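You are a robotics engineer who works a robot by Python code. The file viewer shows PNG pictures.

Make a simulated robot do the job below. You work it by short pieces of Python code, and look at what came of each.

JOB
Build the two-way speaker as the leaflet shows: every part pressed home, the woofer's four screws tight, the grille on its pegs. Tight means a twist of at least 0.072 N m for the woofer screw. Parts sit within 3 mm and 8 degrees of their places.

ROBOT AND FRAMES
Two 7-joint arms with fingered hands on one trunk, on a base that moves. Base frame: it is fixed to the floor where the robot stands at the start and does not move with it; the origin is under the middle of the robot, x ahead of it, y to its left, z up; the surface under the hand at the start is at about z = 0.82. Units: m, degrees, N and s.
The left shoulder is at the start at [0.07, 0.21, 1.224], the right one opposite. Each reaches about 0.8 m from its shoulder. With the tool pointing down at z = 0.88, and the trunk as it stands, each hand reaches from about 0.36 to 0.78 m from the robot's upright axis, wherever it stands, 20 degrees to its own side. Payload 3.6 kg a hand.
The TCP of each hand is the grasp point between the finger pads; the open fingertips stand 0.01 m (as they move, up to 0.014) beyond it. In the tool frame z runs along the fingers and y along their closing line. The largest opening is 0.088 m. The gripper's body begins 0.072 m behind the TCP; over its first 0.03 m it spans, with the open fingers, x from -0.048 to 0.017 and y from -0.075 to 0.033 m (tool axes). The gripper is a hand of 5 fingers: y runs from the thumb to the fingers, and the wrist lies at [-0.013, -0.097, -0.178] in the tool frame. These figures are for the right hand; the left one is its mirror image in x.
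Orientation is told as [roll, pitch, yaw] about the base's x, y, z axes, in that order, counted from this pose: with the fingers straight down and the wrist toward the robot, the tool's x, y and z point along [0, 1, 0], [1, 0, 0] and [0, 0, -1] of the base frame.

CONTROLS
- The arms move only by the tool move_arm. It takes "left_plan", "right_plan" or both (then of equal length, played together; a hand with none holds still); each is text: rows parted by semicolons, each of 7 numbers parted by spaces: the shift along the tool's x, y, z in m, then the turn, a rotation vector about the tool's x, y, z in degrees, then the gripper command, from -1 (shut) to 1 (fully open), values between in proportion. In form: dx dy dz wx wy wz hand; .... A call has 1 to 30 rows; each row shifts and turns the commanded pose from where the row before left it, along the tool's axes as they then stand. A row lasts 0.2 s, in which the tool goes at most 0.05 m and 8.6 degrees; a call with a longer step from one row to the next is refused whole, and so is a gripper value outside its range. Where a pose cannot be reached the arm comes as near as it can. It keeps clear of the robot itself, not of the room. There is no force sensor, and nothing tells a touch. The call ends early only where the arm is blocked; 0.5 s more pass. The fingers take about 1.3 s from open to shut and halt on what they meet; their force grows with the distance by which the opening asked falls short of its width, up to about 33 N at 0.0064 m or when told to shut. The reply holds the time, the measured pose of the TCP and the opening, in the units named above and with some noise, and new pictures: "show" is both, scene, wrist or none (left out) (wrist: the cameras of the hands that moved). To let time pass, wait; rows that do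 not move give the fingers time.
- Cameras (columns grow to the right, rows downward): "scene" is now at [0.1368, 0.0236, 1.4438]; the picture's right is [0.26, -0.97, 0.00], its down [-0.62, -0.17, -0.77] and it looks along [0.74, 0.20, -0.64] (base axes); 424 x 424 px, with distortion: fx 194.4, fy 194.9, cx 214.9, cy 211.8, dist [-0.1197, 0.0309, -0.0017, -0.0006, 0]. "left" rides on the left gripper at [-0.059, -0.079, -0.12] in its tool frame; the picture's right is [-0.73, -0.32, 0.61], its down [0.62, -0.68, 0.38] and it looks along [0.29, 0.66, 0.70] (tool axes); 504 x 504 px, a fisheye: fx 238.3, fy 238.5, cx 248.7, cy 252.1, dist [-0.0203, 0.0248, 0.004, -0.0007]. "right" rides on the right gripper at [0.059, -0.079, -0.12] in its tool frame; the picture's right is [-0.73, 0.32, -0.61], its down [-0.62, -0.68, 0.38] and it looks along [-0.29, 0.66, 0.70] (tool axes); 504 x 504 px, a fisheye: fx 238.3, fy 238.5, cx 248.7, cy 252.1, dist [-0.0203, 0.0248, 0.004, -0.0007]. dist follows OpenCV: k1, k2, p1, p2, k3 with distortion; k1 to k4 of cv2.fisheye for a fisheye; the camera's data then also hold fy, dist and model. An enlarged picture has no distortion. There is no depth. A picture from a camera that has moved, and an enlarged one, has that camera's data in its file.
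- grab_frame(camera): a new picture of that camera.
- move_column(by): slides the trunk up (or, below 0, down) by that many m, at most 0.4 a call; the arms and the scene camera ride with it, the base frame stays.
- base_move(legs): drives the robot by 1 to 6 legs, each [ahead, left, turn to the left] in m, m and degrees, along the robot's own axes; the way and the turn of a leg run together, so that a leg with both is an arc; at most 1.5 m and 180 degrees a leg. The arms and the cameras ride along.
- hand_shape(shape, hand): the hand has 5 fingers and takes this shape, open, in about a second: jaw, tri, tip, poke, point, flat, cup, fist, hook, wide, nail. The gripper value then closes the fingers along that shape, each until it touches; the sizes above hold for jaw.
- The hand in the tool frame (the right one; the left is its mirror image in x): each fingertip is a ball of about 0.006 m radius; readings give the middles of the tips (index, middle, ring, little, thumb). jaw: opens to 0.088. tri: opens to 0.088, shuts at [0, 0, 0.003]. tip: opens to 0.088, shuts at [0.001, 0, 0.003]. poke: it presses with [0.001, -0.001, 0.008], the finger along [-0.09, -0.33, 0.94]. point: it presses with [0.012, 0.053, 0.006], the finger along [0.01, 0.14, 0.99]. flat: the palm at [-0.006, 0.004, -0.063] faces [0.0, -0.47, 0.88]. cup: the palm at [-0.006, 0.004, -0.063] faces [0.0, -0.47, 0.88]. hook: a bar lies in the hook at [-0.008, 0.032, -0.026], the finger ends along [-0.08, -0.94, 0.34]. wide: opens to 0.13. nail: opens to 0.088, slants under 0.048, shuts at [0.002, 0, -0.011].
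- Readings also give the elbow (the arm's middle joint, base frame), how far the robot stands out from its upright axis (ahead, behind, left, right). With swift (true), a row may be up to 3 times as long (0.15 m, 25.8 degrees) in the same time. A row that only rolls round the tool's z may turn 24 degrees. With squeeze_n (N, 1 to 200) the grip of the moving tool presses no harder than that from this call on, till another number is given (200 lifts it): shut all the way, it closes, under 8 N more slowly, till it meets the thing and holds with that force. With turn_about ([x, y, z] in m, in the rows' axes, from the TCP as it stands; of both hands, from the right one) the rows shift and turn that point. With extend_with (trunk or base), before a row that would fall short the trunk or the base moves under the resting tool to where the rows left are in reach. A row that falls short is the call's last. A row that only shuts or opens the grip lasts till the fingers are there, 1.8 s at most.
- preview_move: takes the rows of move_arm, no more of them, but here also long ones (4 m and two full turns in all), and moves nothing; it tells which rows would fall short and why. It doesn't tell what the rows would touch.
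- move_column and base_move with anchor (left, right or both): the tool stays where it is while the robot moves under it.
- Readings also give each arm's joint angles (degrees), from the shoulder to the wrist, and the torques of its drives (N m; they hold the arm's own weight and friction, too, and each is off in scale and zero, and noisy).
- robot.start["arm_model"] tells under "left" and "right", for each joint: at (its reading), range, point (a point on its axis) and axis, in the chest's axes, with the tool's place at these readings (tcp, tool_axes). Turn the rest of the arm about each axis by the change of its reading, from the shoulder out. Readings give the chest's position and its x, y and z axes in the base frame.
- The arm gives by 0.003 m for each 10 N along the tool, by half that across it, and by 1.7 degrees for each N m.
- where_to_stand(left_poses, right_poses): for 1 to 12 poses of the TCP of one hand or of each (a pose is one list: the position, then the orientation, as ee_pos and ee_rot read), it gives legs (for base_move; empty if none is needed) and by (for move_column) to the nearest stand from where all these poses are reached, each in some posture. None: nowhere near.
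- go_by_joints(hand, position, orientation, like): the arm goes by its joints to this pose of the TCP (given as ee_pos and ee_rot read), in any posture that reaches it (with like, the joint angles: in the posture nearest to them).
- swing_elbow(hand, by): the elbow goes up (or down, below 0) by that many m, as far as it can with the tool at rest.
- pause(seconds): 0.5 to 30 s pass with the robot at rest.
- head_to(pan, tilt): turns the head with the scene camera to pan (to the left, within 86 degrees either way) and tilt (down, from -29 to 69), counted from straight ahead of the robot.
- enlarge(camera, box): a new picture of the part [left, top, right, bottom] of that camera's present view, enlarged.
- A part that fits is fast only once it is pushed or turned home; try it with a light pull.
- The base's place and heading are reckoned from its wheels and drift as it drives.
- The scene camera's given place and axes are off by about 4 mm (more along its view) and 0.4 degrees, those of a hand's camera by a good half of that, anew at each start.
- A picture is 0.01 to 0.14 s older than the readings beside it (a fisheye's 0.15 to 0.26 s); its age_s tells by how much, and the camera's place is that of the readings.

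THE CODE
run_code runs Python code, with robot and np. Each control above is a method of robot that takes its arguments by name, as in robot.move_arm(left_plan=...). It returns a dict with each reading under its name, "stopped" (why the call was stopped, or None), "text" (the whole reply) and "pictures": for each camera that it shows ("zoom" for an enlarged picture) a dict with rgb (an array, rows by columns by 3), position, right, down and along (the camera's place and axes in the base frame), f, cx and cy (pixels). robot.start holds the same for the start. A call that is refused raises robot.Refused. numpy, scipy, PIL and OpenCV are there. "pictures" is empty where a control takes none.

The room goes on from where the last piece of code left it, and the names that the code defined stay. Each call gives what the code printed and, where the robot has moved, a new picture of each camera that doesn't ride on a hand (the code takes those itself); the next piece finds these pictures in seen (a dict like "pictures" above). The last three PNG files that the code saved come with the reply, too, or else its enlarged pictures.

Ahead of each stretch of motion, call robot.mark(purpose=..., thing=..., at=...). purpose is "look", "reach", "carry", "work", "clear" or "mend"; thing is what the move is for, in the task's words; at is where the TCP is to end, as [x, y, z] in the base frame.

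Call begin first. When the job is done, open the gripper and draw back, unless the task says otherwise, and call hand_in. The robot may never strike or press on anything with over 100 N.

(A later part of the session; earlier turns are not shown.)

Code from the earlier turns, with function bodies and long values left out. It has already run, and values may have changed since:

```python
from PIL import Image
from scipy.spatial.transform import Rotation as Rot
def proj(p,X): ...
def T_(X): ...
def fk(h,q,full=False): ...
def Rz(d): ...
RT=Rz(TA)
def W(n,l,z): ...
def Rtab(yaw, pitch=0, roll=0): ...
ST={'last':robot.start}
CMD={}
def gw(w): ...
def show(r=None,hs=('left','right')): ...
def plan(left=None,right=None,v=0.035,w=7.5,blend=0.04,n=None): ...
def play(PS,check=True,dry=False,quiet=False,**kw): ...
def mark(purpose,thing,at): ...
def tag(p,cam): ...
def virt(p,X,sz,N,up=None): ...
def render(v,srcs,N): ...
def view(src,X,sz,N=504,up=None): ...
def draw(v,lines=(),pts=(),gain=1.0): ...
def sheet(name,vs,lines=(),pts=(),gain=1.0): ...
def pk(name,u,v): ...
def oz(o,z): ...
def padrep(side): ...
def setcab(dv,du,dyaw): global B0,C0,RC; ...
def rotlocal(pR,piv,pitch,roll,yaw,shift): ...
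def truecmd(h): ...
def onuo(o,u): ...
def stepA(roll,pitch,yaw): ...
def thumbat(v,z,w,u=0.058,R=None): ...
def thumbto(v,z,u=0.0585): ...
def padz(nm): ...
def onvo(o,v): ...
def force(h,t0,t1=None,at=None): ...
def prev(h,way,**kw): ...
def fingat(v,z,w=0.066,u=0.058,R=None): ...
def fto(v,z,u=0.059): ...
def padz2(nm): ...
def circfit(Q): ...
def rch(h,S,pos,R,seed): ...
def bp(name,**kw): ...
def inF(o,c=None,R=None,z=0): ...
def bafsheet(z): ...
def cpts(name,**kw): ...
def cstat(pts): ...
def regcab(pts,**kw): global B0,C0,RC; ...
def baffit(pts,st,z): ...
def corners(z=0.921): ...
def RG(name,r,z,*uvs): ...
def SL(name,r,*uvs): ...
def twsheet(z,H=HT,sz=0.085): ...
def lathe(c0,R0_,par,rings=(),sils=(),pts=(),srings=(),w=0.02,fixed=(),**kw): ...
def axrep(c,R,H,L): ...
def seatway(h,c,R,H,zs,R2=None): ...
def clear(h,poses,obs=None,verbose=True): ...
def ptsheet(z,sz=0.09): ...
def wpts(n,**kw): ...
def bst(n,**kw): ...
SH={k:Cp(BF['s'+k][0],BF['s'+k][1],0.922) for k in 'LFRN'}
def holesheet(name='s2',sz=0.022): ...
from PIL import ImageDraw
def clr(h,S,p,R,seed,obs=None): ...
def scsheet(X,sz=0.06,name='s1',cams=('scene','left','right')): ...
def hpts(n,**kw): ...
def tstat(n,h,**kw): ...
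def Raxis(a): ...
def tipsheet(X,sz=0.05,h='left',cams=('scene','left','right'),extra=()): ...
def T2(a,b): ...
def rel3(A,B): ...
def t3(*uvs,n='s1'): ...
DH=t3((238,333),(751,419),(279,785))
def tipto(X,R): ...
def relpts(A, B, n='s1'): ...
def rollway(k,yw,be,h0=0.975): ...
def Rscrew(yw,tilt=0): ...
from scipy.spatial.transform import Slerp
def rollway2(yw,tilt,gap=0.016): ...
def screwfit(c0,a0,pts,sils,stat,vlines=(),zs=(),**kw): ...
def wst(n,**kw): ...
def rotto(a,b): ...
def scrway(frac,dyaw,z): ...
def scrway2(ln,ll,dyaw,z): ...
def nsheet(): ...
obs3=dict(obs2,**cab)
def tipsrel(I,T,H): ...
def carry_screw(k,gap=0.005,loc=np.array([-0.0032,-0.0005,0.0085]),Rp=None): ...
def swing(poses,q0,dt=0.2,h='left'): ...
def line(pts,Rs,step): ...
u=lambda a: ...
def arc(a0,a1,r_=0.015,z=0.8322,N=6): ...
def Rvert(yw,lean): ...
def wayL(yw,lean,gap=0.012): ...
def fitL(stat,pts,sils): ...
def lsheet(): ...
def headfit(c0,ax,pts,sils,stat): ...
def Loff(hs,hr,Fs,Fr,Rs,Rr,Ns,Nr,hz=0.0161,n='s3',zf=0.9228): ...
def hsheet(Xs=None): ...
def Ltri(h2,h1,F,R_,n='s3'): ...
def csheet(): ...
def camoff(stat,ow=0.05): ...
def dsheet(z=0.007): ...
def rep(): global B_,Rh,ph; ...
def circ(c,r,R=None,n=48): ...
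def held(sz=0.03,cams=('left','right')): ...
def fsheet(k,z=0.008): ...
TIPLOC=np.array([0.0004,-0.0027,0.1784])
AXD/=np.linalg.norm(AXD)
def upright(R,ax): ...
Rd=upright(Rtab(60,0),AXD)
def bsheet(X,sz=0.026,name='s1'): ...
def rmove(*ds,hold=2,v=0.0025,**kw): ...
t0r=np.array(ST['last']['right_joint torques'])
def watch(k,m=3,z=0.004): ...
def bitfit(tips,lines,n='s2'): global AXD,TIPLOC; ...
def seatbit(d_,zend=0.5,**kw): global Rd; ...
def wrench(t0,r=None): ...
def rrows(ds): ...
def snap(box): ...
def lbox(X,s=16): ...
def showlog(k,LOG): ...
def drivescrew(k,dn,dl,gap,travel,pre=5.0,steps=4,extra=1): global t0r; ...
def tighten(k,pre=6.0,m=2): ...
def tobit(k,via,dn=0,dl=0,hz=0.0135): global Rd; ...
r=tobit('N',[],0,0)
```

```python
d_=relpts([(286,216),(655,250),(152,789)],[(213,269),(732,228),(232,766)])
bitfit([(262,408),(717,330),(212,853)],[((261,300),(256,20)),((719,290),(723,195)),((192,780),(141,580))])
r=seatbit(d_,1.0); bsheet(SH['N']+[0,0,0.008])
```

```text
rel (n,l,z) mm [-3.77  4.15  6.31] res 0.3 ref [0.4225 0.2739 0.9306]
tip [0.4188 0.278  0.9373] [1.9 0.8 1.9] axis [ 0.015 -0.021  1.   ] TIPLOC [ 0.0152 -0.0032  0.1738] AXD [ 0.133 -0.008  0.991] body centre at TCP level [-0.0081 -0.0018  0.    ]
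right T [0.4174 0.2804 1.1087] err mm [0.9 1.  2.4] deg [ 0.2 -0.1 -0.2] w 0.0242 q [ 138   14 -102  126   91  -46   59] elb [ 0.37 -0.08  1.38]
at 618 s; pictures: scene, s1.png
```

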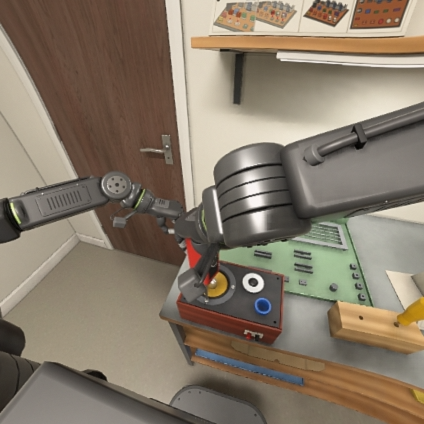

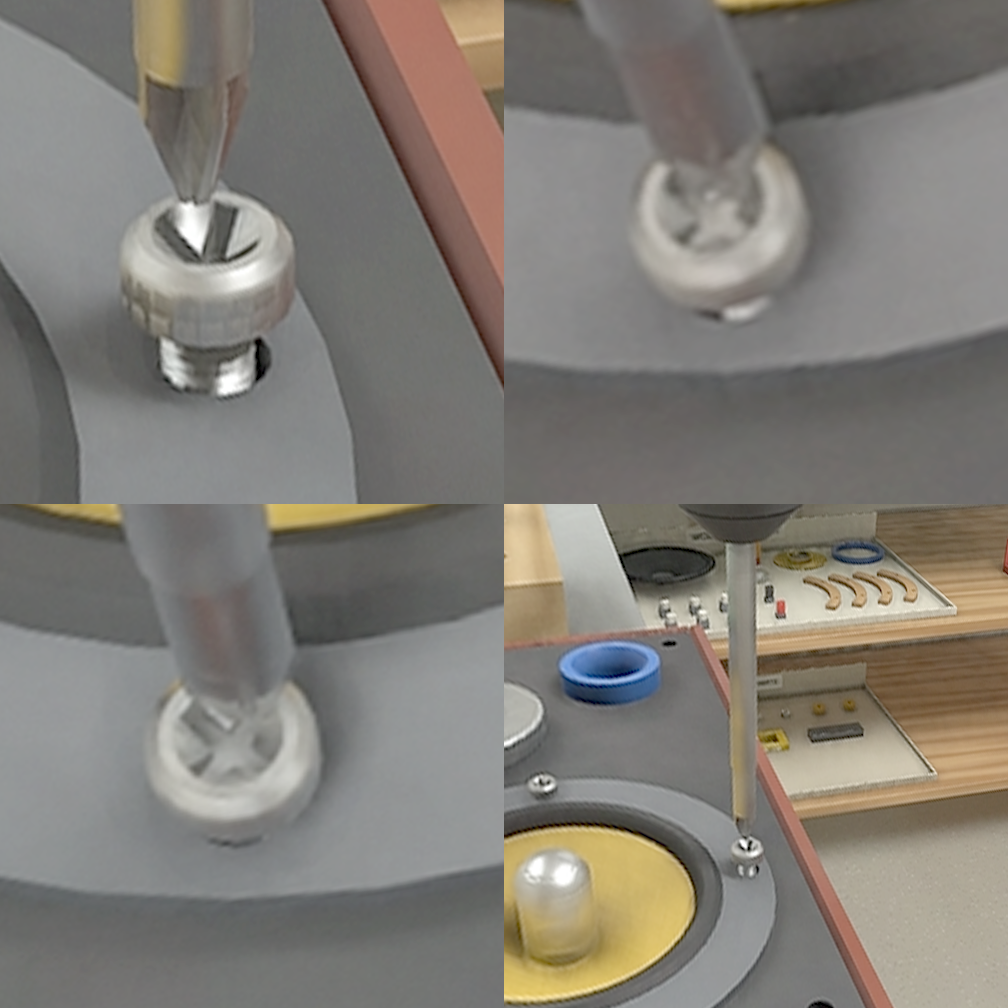

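```python
def drivescrew(k,dn,dl,gap,travel,pre=5.2):
    global t0r
    box=lbox(SH[k]+[0,0,0.006],32); t0r=np.array(ST['last']['right_joint torques']); LOG=[]
    mark('work','woofer screw',CMD['right'][0]-[0,0,(gap+2.3+travel+pre)/1000])
    s_=gap+2.3
    r=rrows([(dn,dl,-gap*0.6),(dn,dl,-s_),(dn,dl,-s_-pre*0.4),(dn,dl,-s_-pre*0.8)]+[(dn,dl,-s_-pre-travel*f_) for f_ in np.linspace(0,1,17)])
    for i in range(5):
        LOG.append((r['time_s'],wrench(t0r),r['right_ee_pos'][2],snap(box)))
        if LOG[-1][1][3]<-0.18: break
        r=ST['last']=robot.pause(seconds=0.5)
    r=rrows([(0,0,3),(0,0,6.5),(0,0,6.5),(0,0,6.5)]); LOG.append((r['time_s'],wrench(t0r),r['right_ee_pos'][2],snap(box)))
    print(r['right_fingertips']); showlog(k,LOG); return LOG
LOG=drivescrew('N',-0.6,0.4,1.4,4.3)
```

```text
[[0.0033, 0.0218, 0.004], [-0.0088, 0.0231, 0.0042], [-0.0231, 0.0232, 0.0017], [-0.0362, 0.014, -0.0102], [-0.0032, -0.0261, 0.0022]]
622.0 [  0.78   0.7  -13.32  -0.12] 1.0992
622.8 [-0.34 -1.63 -9.21 -0.16] 1.0983
623.6 [  0.48  -0.42 -10.52  -0.14] 1.0983
624.4 [ 0.87  0.72 -9.63 -0.11] 1.0987
625.2 [  0.01  -0.41 -11.8   -0.04] 1.0988
627.6 [ 0.44  0.76  0.07 -0.11] 1.1019
at 628 s; pictures: scene, s2.png
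```

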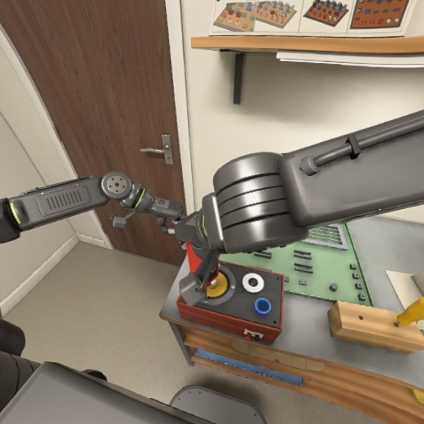

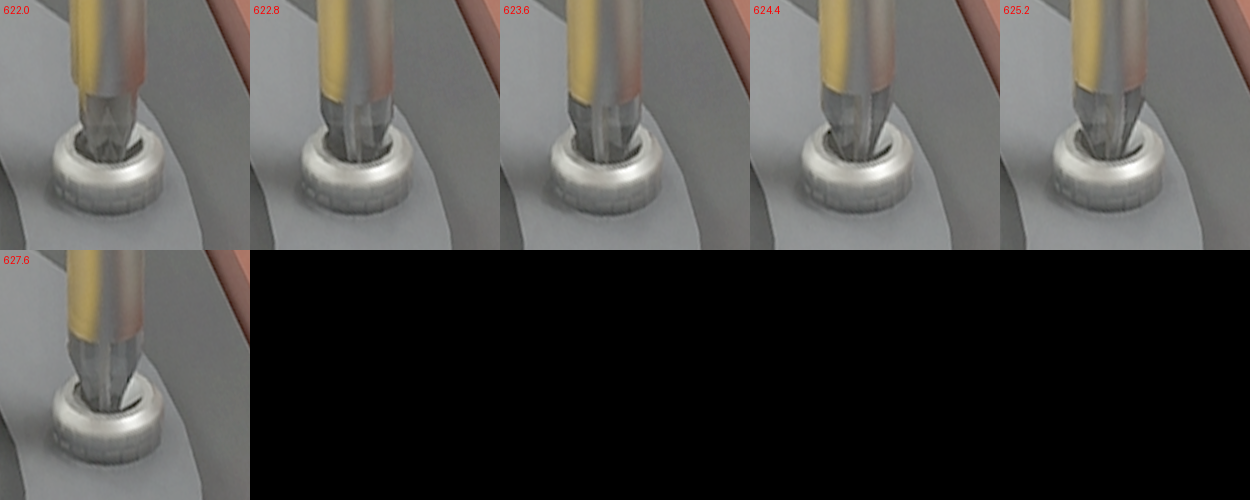

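```python
g_=robot.grab_frame(camera='left'); print([k for k in g_ if 'torq' in k or 'time' in k])
def check_twist(k,pre=7.0,T=1.6):
    global t0r
    t0r=np.array(ST['last']['right_joint torques']); out=[]
    r=rrows([(0,0,-pre*0.5),(0,0,-pre)]); ts=r['time_s']; out.append((ts,wrench(t0r,r),r['right_joint torques'][-1]))
    for i in range(14):
        r=robot.grab_frame(camera='left') if 'right_joint torques' in g_ else robot.pause(seconds=0.5)
        out.append((r['time_s'],wrench(t0r,r),r['right_joint torques'][-1]))
        if r['time_s']>ts+T: break
    r=rrows([(0,0,pre/2),(0,0,pre),(0,0,pre)]); out.append((r['time_s'],wrench(t0r,r),r['right_joint torques'][-1]))
    print(t0r[-1]); [print(t_,w_.round(2),j_) for t_,w_,j_ in out]; print(r['right_fingertips'])
mark('work','woofer screw',CMD['right'][0]-[0,0,0.007])
check_twist('N'); bsheet(SH['N']+[0,0,0.005])
```

```text
[]
0.1
628.5 [ -0.22  -1.09 -11.54  -0.03] 0.08
629.1 [ -0.74  -2.23 -11.37   0.01] -0.02
629.8 [ -0.29  -1.04 -10.45  -0.21] 0.2
630.4 [  0.1   -0.27 -11.52   0.03] 0.05
631.3 [-0.52 -0.13  2.81  0.08] 0.09
[[0.0069, 0.0212, 0.0042], [-0.0094, 0.0231, 0.0038], [-0.0238, 0.0249, 0.0015], [-0.0362, 0.014, -0.0102], [-0.004, -0.0258, 0.0022]]
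at 631 s; pictures: scene, s1.png
```

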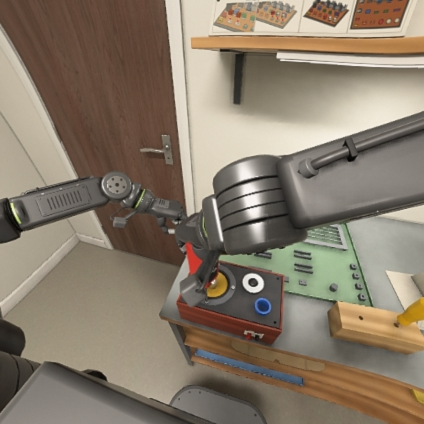

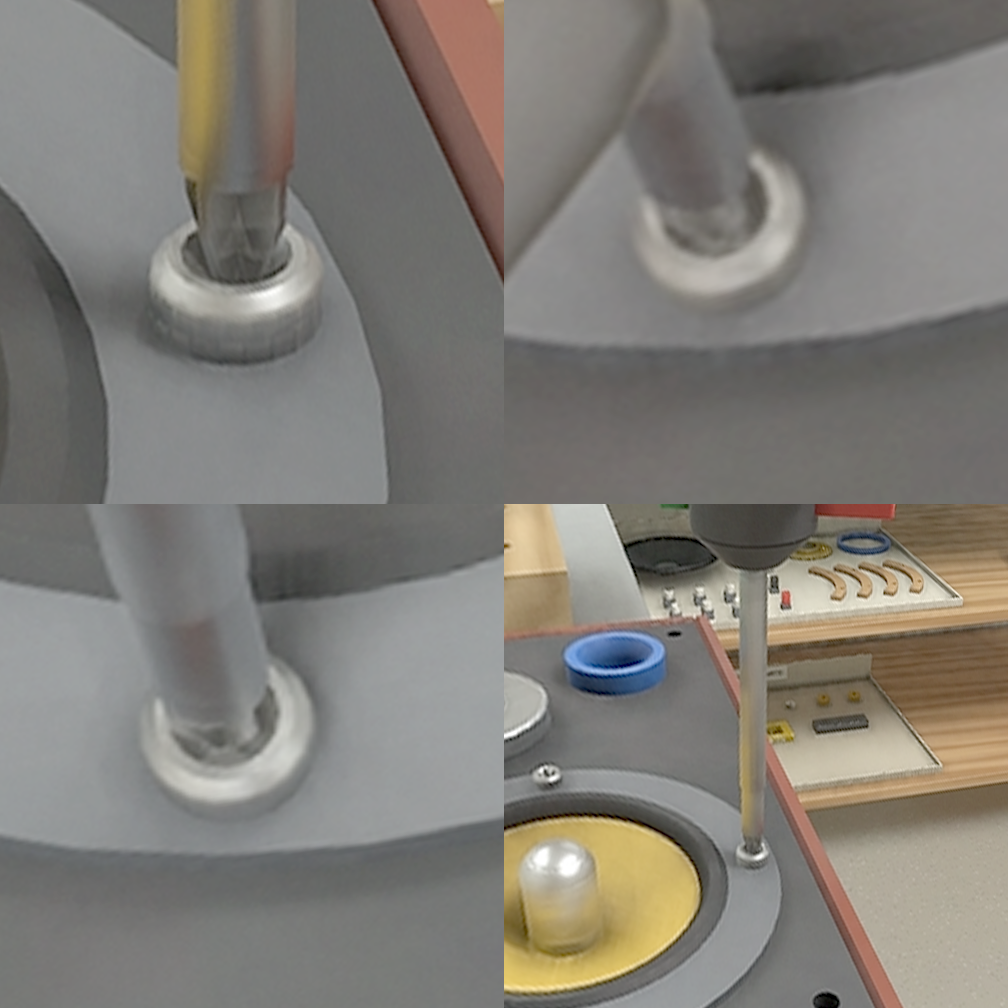

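```python
r=tobit('F',[W(0.44,0.262,0.954),W(0.505,0.262,0.954)],0.001,-0.0005,0.0145); print(r['right_fingertips'])
sheet('s3',[view('left',SH['N']+[0,0,0.004],0.02,336),view('scene',SH['N']+[0,0,0.004],0.02,336)],gain=1.6)
```

```text
[[0.422, 0.274, 0.93], [0.427, 0.271, 0.943], [0.437, 0.264, 0.951], [0.451, 0.262, 0.954], [0.465, 0.262, 0.954], [0.48, 0.262, 0.954], [0.495, 0.262, 0.954], [0.509, 0.264, 0.952], [0.521, 0.27, 0.947], [0.529, 0.273, 0.94], [0.529, 0.273, 0.937], [0.529, 0.273, 0.937], [0.529, 0.273, 0.937]]
right T [0.5235 0.2772 1.1133] err mm [ 0.7 -1.2  2.5] deg [ 0.4 -0.   0. ] w 0.0248 q [ 129   16 -106  109   96  -46   36] elb [ 0.4  -0.09  1.34]
[[0.0069, 0.0212, 0.0042], [-0.0088, 0.0248, 0.0037], [-0.0243, 0.0257, 0.0004], [-0.0362, 0.014, -0.0102], [-0.0071, -0.0263, 0.0019]]
at 634 s; pictures: scene, s1.png, s2.png, s3.png
```

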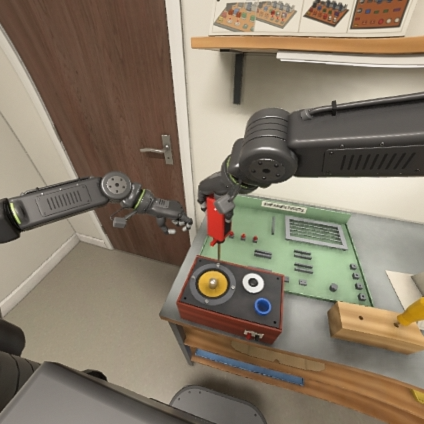

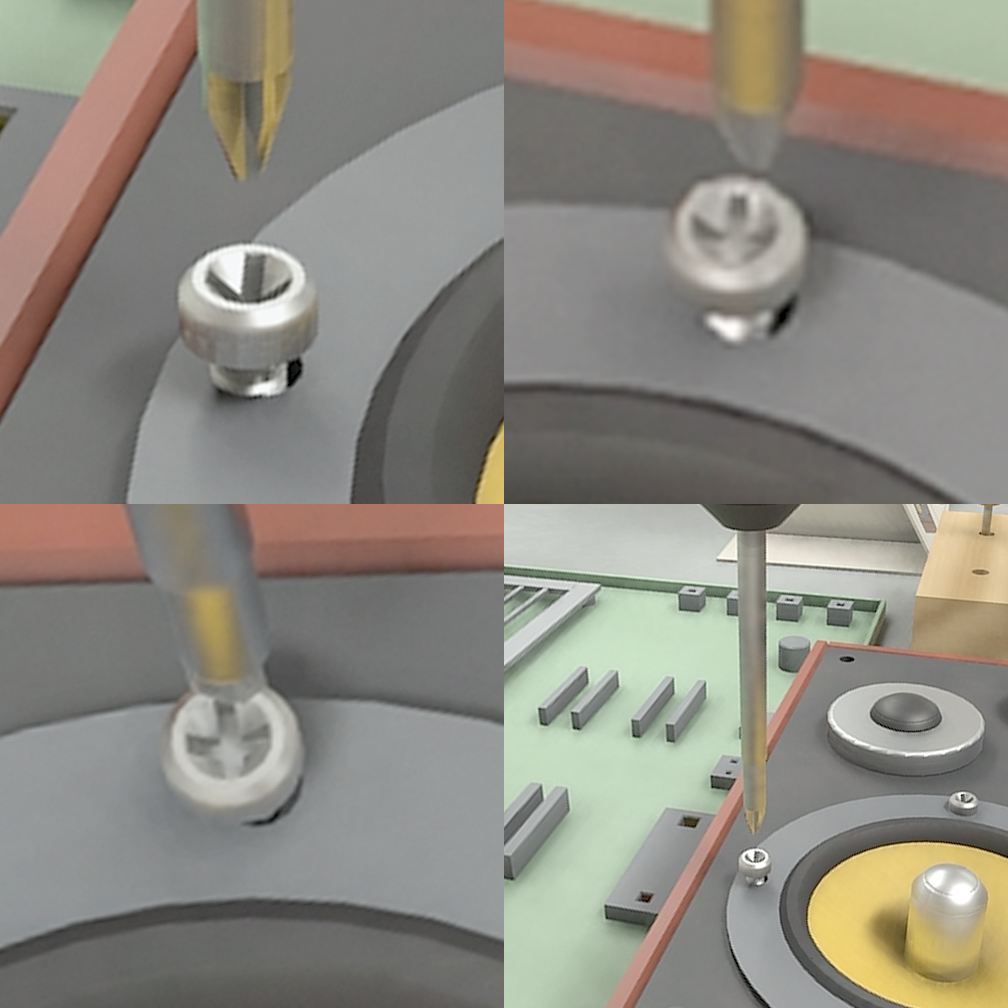

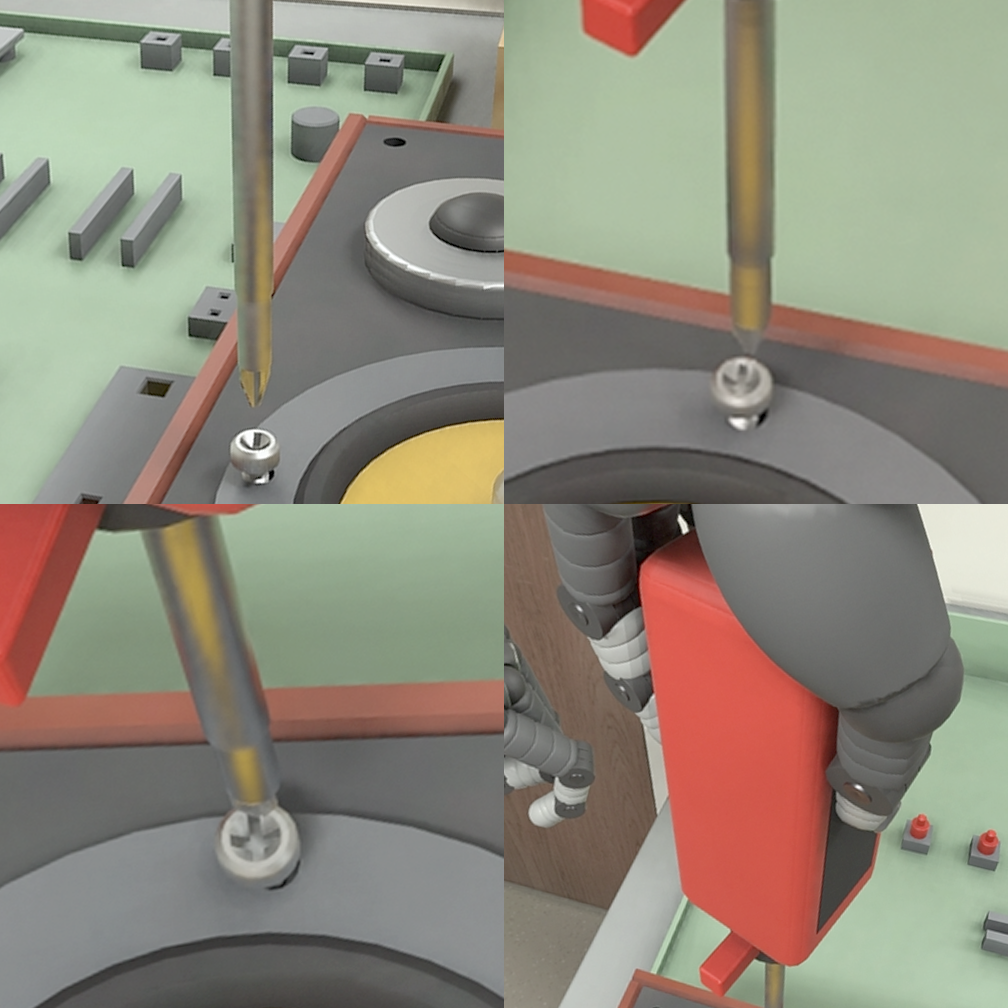

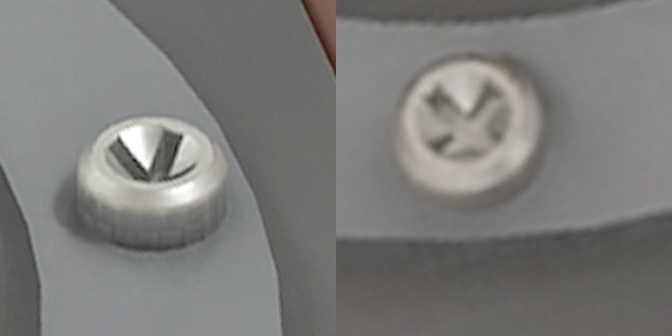

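```python
d_=relpts([(249,180),(756,170),(231,705)],[(249,274),(734,218),(229,738)])
bitfit([(254,406),(751,357),(257,818)],[((254,290),(251,20)),((750,250),(750,20)),((237,730),(181,540))])
r=seatbit(d_,1.0); bsheet(SH['F']+[0,0,0.008])
```

```text
rel (n,l,z) mm [ 0.01 -1.12  6.25] res 0.4 ref [0.5283 0.2737 0.9313]
tip [0.5283 0.2726 0.9373] [0.2 1.  1. ] axis [0.009 0.008 1.   ] TIPLOC [ 0.0154 -0.0037  0.1729] AXD [ 0.136 -0.019  0.99 ] body centre at TCP level [-0.0084 -0.0004  0.    ]
right T [0.5213 0.2775 1.1072] err mm [ 0.  -0.6  1.6] deg [-0.3  0.2 -0.1] w 0.0248 q [ 129   16 -107  110   94  -45   38] elb [ 0.4  -0.09  1.34]
at 636 s; pictures: scene, s1.png
```

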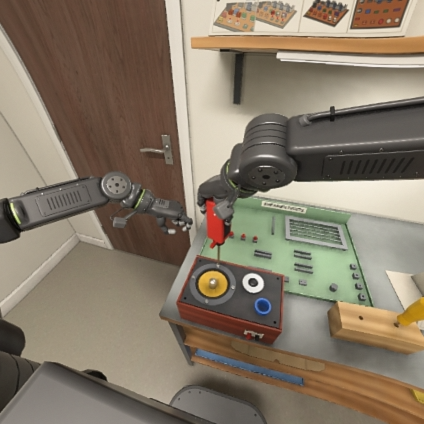

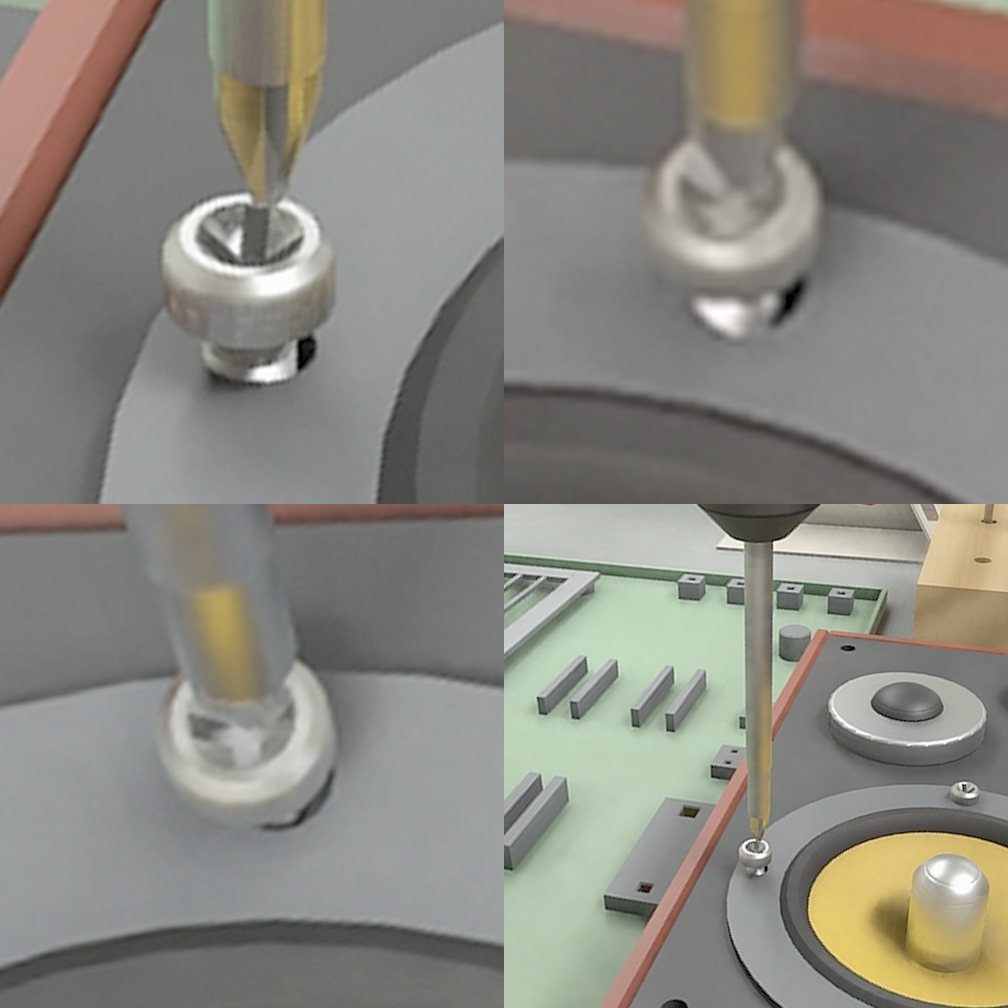

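```python
def drivescrew(k,dn,dl,gap,travel,pre=6.2):
    global t0r
    box=lbox(SH[k]+[0,0,0.006],32); t0r=np.array(ST['last']['right_joint torques']); LOG=[]
    mark('work','woofer screw',CMD['right'][0]-[0,0,(gap+2.3+travel+pre)/1000])
    s_=gap+2.3
    r=rrows([(dn,dl,-gap*0.6),(dn,dl,-s_),(dn,dl,-s_-pre*0.4),(dn,dl,-s_-pre*0.8)]+[(dn,dl,-s_-pre-travel*f_) for f_ in np.linspace(0,1,22)])
    for i in range(3):
        LOG.append((r['time_s'],wrench(t0r),r['right_ee_pos'][2],snap(box)))
        if LOG[-1][1][3]<-0.2 or i==2: break
        r=ST['last']=robot.pause(seconds=0.5)
    r=rrows([(0,0,3.5),(0,0,7),(0,0,7),(0,0,7)]); LOG.append((r['time_s'],wrench(t0r),r['right_ee_pos'][2],snap(box)))
    print(r['right_fingertips']); showlog(k,LOG); return LOG
LOG=drivescrew('F',0.8,0.3,1.3,5.1)
```

```text
[[0.0039, 0.0213, 0.0036], [-0.0092, 0.0228, 0.0038], [-0.0236, 0.026, 0.0011], [-0.0362, 0.014, -0.0102], [-0.0036, -0.0267, 0.0017]]
641.1 [  0.68   0.47 -12.31  -0.09] 1.0972
641.9 [ 0.12  0.43 -9.13  0.1 ] 1.0974
642.7 [  0.42   0.26 -12.82  -0.04] 1.098
643.9 [-0.19  0.57  5.7  -0.05] 1.0994
at 644 s; pictures: scene, s2.png
```

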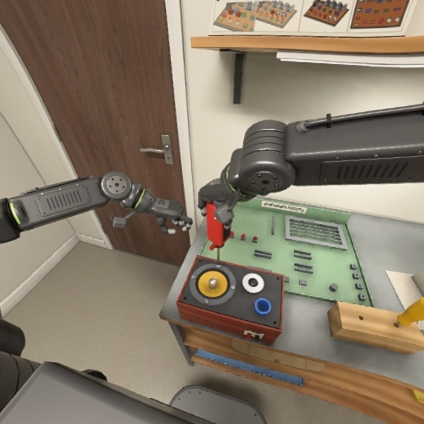

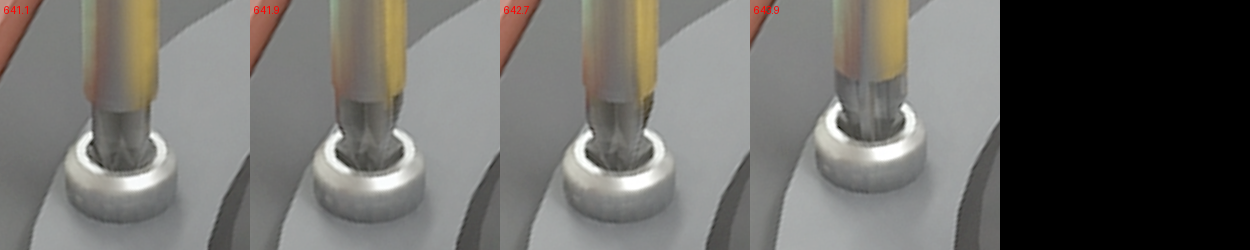

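```python
box=lbox(SH['F']+[0,0,0.006],32); LOG=[]
r=rrows([(0,0,-6),(0,0,-10),(0,0,-10)]); LOG.append((r['time_s'],wrench(t0r),r['right_ee_pos'][2],snap(box)))
for i in range(2):
    r=ST['last']=robot.pause(seconds=0.5); LOG.append((r['time_s'],wrench(t0r),r['right_ee_pos'][2],snap(box)))
    if LOG[-1][1][3]<-0.15: break
r=rrows([(0,0,5),(0,0,9),(0,0,9),(0,0,9)]); LOG.append((r['time_s'],wrench(t0r),r['right_ee_pos'][2],snap(box)))
print(r['right_fingertips']); showlog('F',LOG)
```

```text
[[0.0069, 0.0205, 0.0031], [-0.0078, 0.0233, 0.0041], [-0.0239, 0.0271, 0.0001], [-0.0362, 0.014, -0.0102], [-0.0088, -0.0264, 0.0023]]
644.6 [  0.62   0.73 -15.    -0.07] 1.0971
645.1 [ -0.19  -0.64 -14.56  -0.02] 1.097
645.9 [ -0.44  -0.68 -16.92  -0.29] 1.0954
647.4 [-0.12  0.06  5.37 -0.05] 1.0967
at 647 s; pictures: scene, s2.png
```

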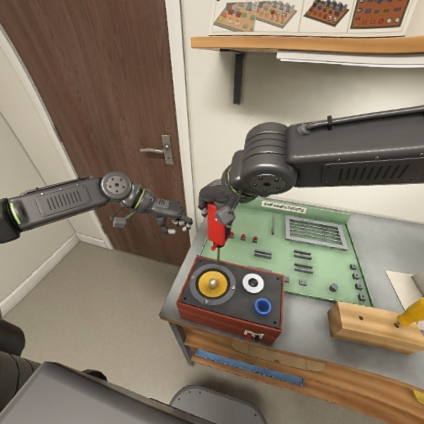

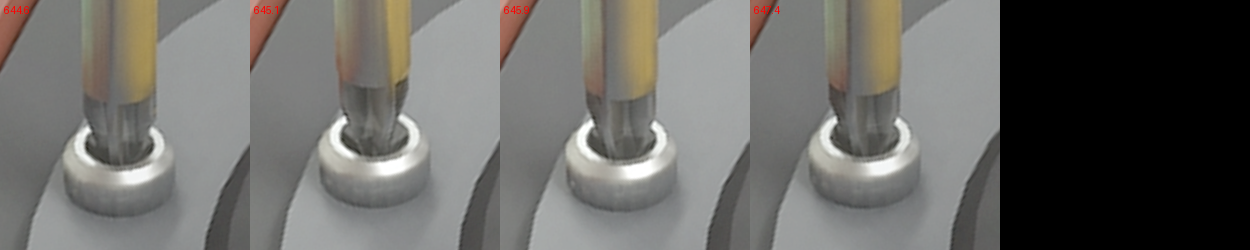

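```python
pr,Rr=CMD['right']; print(T_(DH))
Rb=upright(Rtab(90,0),AXD)
Xe=np.r_[DH[:2],0.905]
way=[(pr+[0,0,0.03],Rr,None),(tipto(W(0.515,0.15,0.965),Rr),Slerp([0,1],Rot.from_matrix([Rr,Rb]))(0.35).as_matrix(),None),(tipto(Xe+W(0,0.02,0.035),Rb),Rb,None),(tipto(Xe,Rb),Rb,None)]
print(prev('right',way+[(tipto(Xe-[0,0,0.08],Rb),Rb,None)]))
PS=plan(right=way,blend=0.02,v=0.03); PS['right']+=[PS['right'][-1]]*2
print([T_(q_[0]+q_[1]@TIPLOC).round(3).tolist() for q_ in PS['right']]); print(clear('right',PS['right']+[(tipto(Xe-[0,0,0.08],Rb),Rb)],obs3))
```

```text
[ 0.4866 -0.11    0.8901]
every row is in reach
[[0.529, 0.274, 0.933], [0.528, 0.261, 0.954], [0.525, 0.233, 0.957], [0.522, 0.205, 0.96], [0.519, 0.178, 0.962], [0.515, 0.15, 0.964], [0.512, 0.122, 0.962], [0.509, 0.095, 0.959], [0.506, 0.067, 0.956], [0.502, 0.039, 0.953], [0.499, 0.012, 0.951], [0.496, -0.016, 0.948], [0.492, -0.044, 0.945], [0.489, -0.071, 0.942], [0.487, -0.095, 0.929], [0.487, -0.106, 0.911], [0.487, -0.11, 0.905], [0.487, -0.11, 0.905], [0.487, -0.11, 0.905]]
({'yellow': (np.float64(0.052), 'palm'), 'leaflet': (np.float64(0.083), 'fore'), 'block': (np.float64(0.163), 'palm'), 'cab': (np.float64(0.233), 'palm'), 'plug': (np.float64(0.217), 'palm')}, array([ 82.,  87., -80., 119., 121., -67., -66.]), array([ 0.2 , -0.34,  1.16]))
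at 647 s; pictures: scene
```

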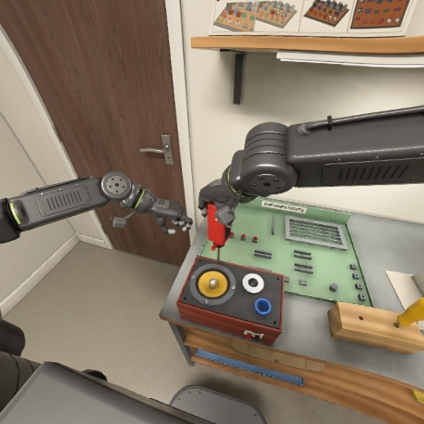

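```python
mark('carry','power driver',tipto(Xe-[0,0,0.08],Rb))
r=play(PS); print(r['right_fingertips'])
sheet('s1',[view('left',DH+[0,0,0.01],0.05),view('scene',DH+[0,0,0.01],0.05),view('right',DH+[0,0,0.005],0.04),view('scene',DH+[0,0,0.1],0.26)],gain=1.4)
sheet('s2',[view('left',Xe+[0,0,0.033],0.1),view('scene',Xe+[0,0,0.035],0.085),view('right',Xe+[0,0,0.02],0.05),view('right',Xe+[0,0,0.085],0.07)],gain=1.5)
```

```text
right T [ 0.4776 -0.1084  1.0799] err mm [-0.7  1.2  1.4] deg [ 0.2  0.  -0.5] w 0.0244 q [115  86 -97 117 128 -78 -59] elb [ 0.21 -0.33  1.18]
[[0.0073, 0.0195, 0.0026], [-0.0086, 0.0232, 0.0049], [-0.0235, 0.0282, 0.0007], [-0.0362, 0.014, -0.0102], [-0.0117, -0.0251, 0.0011]]
at 652 s; pictures: scene, s1.png, s2.png
```

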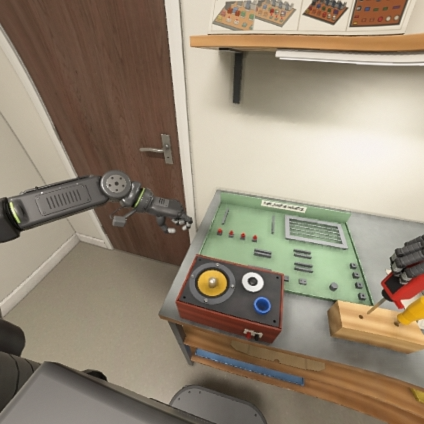

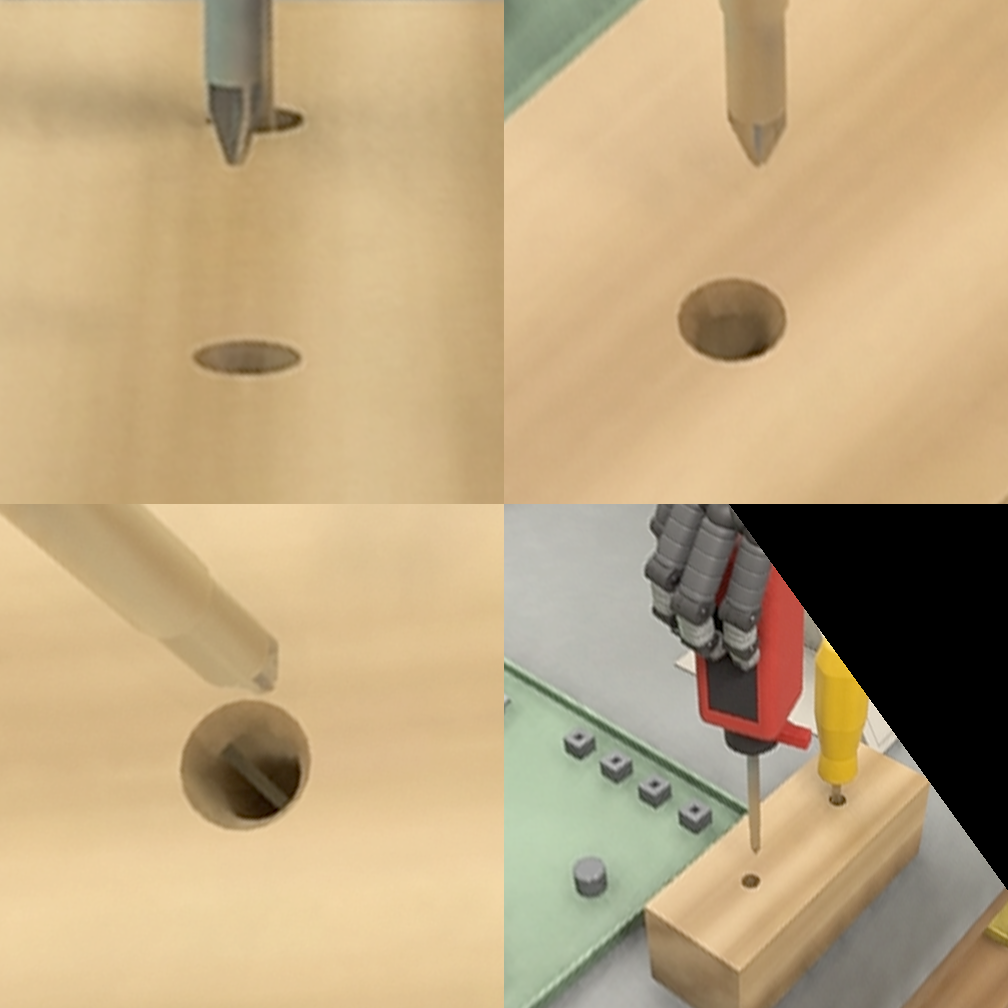

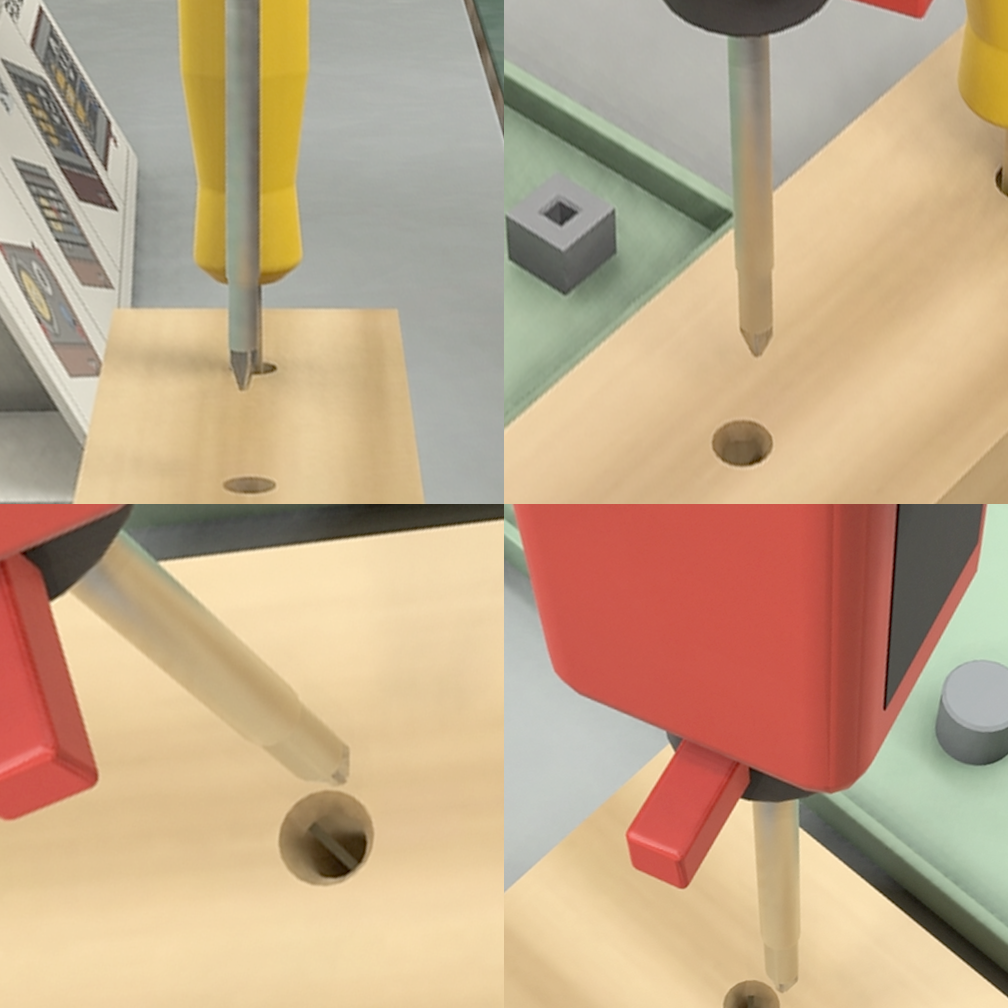

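```python
d_=relpts([(234,163),(760,164),(266,688)],[(247,357),(732,320),(245,765)])
bitfit([(243,389),(756,356),(341,782)],[((242,300),(243,20)),((754,260),(748,45)),((283,718),(100,565))])
zs=0.985; a,b=oz(pk('s2',749,770),zs),oz(pk('s2',683,855),zs); v_=(b-a)@RT; print('slider heading',np.degrees(np.arctan2(v_[1],v_[0])))
a,b=oz(pk('s2',580,692),0.995),oz(pk('s2',830,790),0.995); v_=(b-a)@RT; print('front edge heading',np.degrees(np.arctan2(v_[1],v_[0])))
```

```text
rel (n,l,z) mm [ 1.29 -6.15 17.96] res 0.3 ref [ 0.4867 -0.1099  0.8894]
tip [ 0.488  -0.116   0.9076] [0.4 0.6 0.4] axis [-0.008  0.052  0.999] TIPLOC [ 0.0136 -0.0097  0.1704] AXD [ 0.128 -0.071  0.989] body centre at TCP level [-0.0084  0.0026  0.    ]
slider heading -170.16086903445947
front edge heading -70.29545339184455
at 652 s; pictures: none, as the robot has not moved
```

```python
pr,Rr=CMD['right']; Xt=pr+Rr@TIPLOC
Rb=Rz(-15)@upright(Rr,AXD); Xe=Xt-d_+[0,0,0.002]
PS=plan(right=[(tipto(Xe+[0,0,0.008],Rb),Rb,None),(tipto(Xe,Rb),Rb,None)],v=0.008,w=5,blend=0.003); PS['right']+=[PS['right'][-1]]*2
r=play(PS); print(r['right_fingertips']); t0r=np.array(r['right_joint torques'])
sheet('s1',[view('left',DH+[0,0,0.005],0.035),view('scene',DH+[0,0,0.005],0.035),view('right',DH+[0,0,0.002],0.03),view('left',DH+[0,0,0.04],0.1)],gain=1.4)
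```

```text
right T [ 0.4795 -0.1098  1.0632] err mm [1.5 0.3 0.5] deg [ 0.2  0.1 -0. ] w 0.0243 q [113  92 -97 122 122 -69 -47] elb [ 0.19 -0.34  1.16]
[[0.0073, 0.0195, 0.0026], [-0.0079, 0.0243, 0.0034], [-0.0229, 0.0268, 0.0015], [-0.0362, 0.014, -0.0102], [-0.0112, -0.0252, 0.0007]]
at 654 s; pictures: scene, s1.png
```

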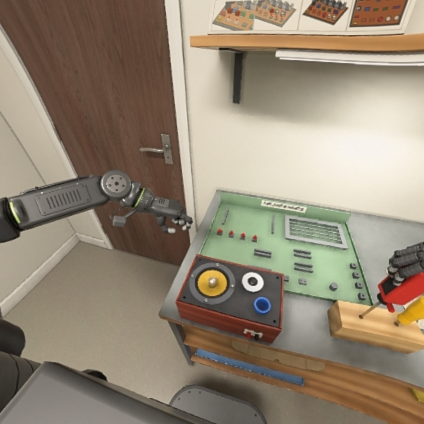

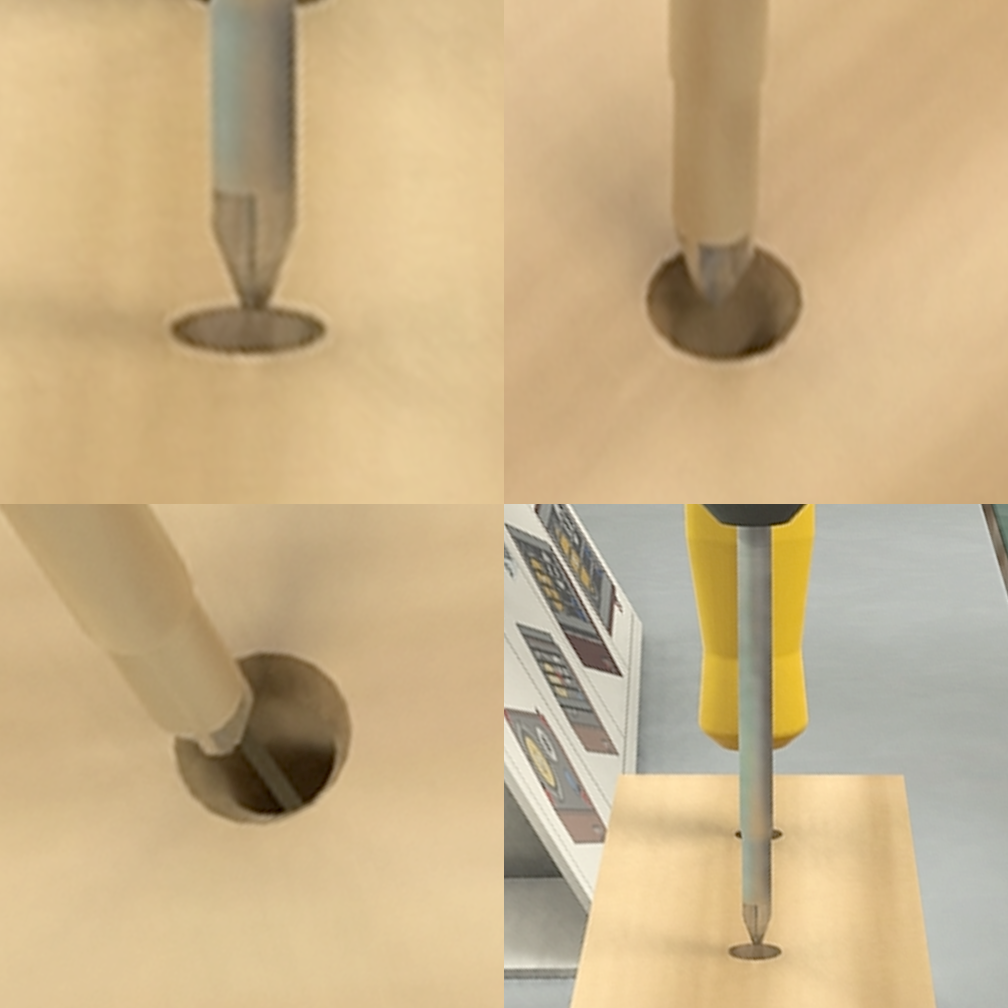

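```python
d_=relpts([(255,309),(714,300),(222,750)],[(249,330),(724,302),(264,738)]); e_=-d_@RT*1000
r=rrows([(e_[0]*0.7,e_[1]*0.7,-1),(e_[0],e_[1],-4),(e_[0],e_[1],-10),(e_[0],e_[1],-18),(e_[0],e_[1],-28),(e_[0],e_[1],-36),(e_[0],e_[1],-40)]); show(r,('right',)); print(wrench(t0r).round(2),r['right_fingertips'])
sheet('s1',[view('left',DH+[0,0,0.02],0.08),view('scene',DH+[0,0,0.015],0.06)],gain=1.4)
```

```text
rel (n,l,z) mm [-0.8   1.98  2.23] res 0.5 ref [ 0.4871 -0.1114  0.8889]
right T [ 0.4781 -0.1112  1.0238] err mm [-0.7  0.8  1.1] deg [ 0.2  0.1 -0. ] w 0.0243 q [ 108   93 -100  124  119  -63  -51] elb [ 0.17 -0.34  1.16]
[ 0.05  0.11 -0.94 -0.03] [[0.0073, 0.0195, 0.0026], [-0.0079, 0.0243, 0.0034], [-0.0229, 0.0268, 0.0015], [-0.0362, 0.014, -0.0102], [-0.0112, -0.0252, 0.0007]]
at 656 s; pictures: scene, s1.png
```

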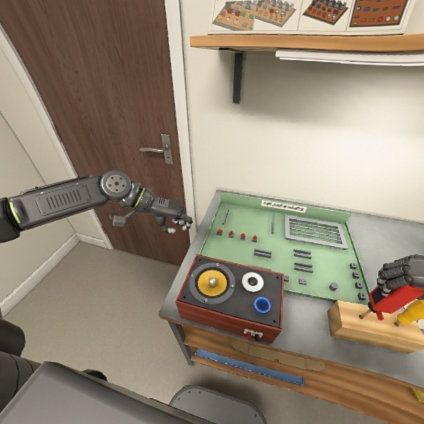

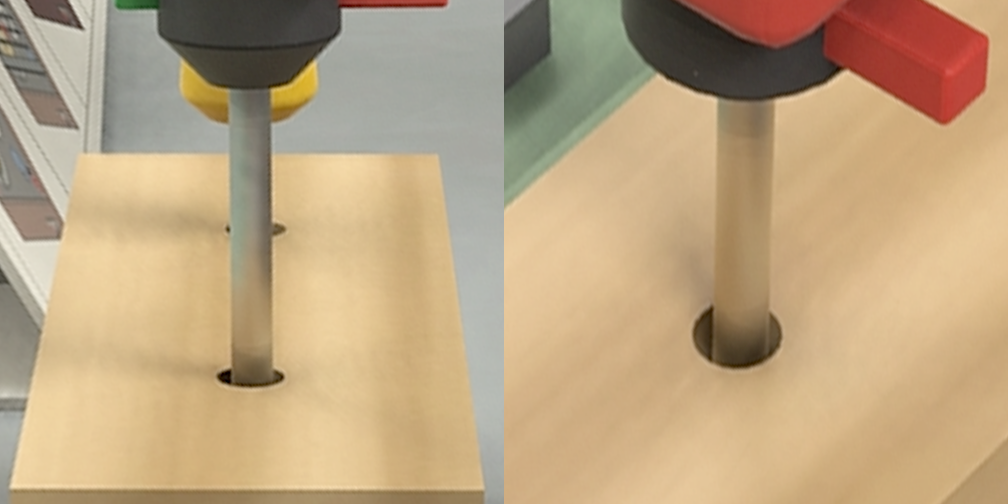

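```python
r=rrows([(0,0,-8),(0,0,-18),(0,0,-24),(0,0,-27),(0,0,-28),(0,0,-28)]); show(r,('right',)); print(wrench(t0r).round(2))
for i in range(3):
    if wrench(t0r)[2]<-3: break
    r=rrows([(0,0,-1.5),(0,0,-1.5)]); print(wrench(t0r).round(2),r['right_ee_pos'])
sheet('s1',[view('left',DH+[0,0,0.08],0.24),view('scene',DH+[0,0,0.05],0.2)],gain=1.4)
```

```text
right T [ 0.4787 -0.1117  0.9993] err mm [-0.1  0.3  4.6] deg [ 0.2  0.  -0.1] w 0.0243 q [ 105   94 -102  124  117  -59  -53] elb [ 0.17 -0.34  1.15]
[-0.13 -0.48 -4.72  0.06]
at 657 s; pictures: scene, s1.png
```

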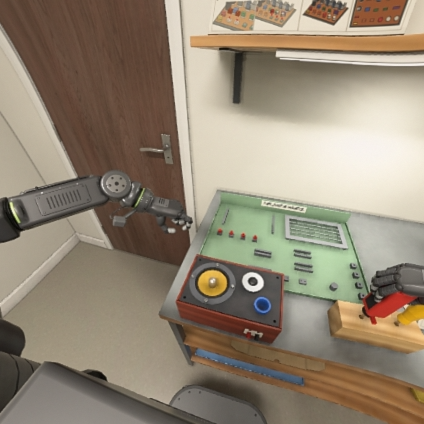

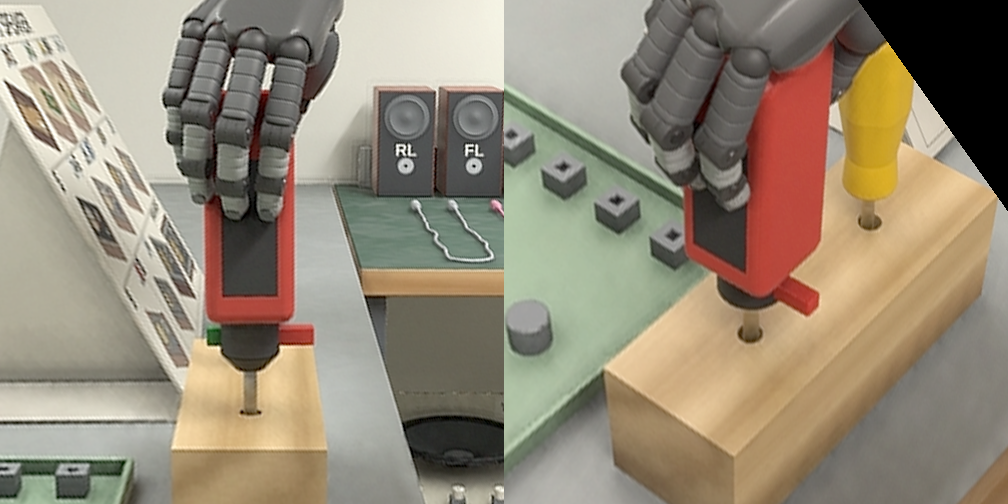

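```python
pr,Rr=CMD['right']
Pw=W(0.60,-0.03,1.06); Rw=Rtab(45,10)
way=[(pr+W(0,0,0.085),Rr,None),(W(0.54,-0.07,1.10),Rtab(60,5),None),(Pw,Rw,None)]
print(prev('right',way))
mark('clear','power driver',Pw)
r=play({'right':[(pr+[0,0,0.002],Rr,gw(0.03)),(pr+[0,0,0.002],Rr,gw(0.066))]},squeeze_n=200); print(r['right_fingertips'])
sheet('s1',[view('left',DH+[0,0,0.1],0.24),view('scene',DH+[0,0,0.07],0.22)],gain=1.4)
```

```text
every row is in reach
right T [ 0.4787 -0.1122  0.9996] err mm [-0.1 -0.2  2.9] deg [ 0.1  0.  -0.1] w 0.0656 q [ 105   94 -102  124  117  -60  -53] elb [ 0.17 -0.34  1.15]
[[0.0072, 0.0383, 0.0039], [-0.0087, 0.0393, 0.0029], [-0.0229, 0.0398, 0.0001], [-0.0354, 0.0402, -0.0117], [-0.0009, -0.0399, 0.0022]]
at 659 s; pictures: scene, s1.png
```

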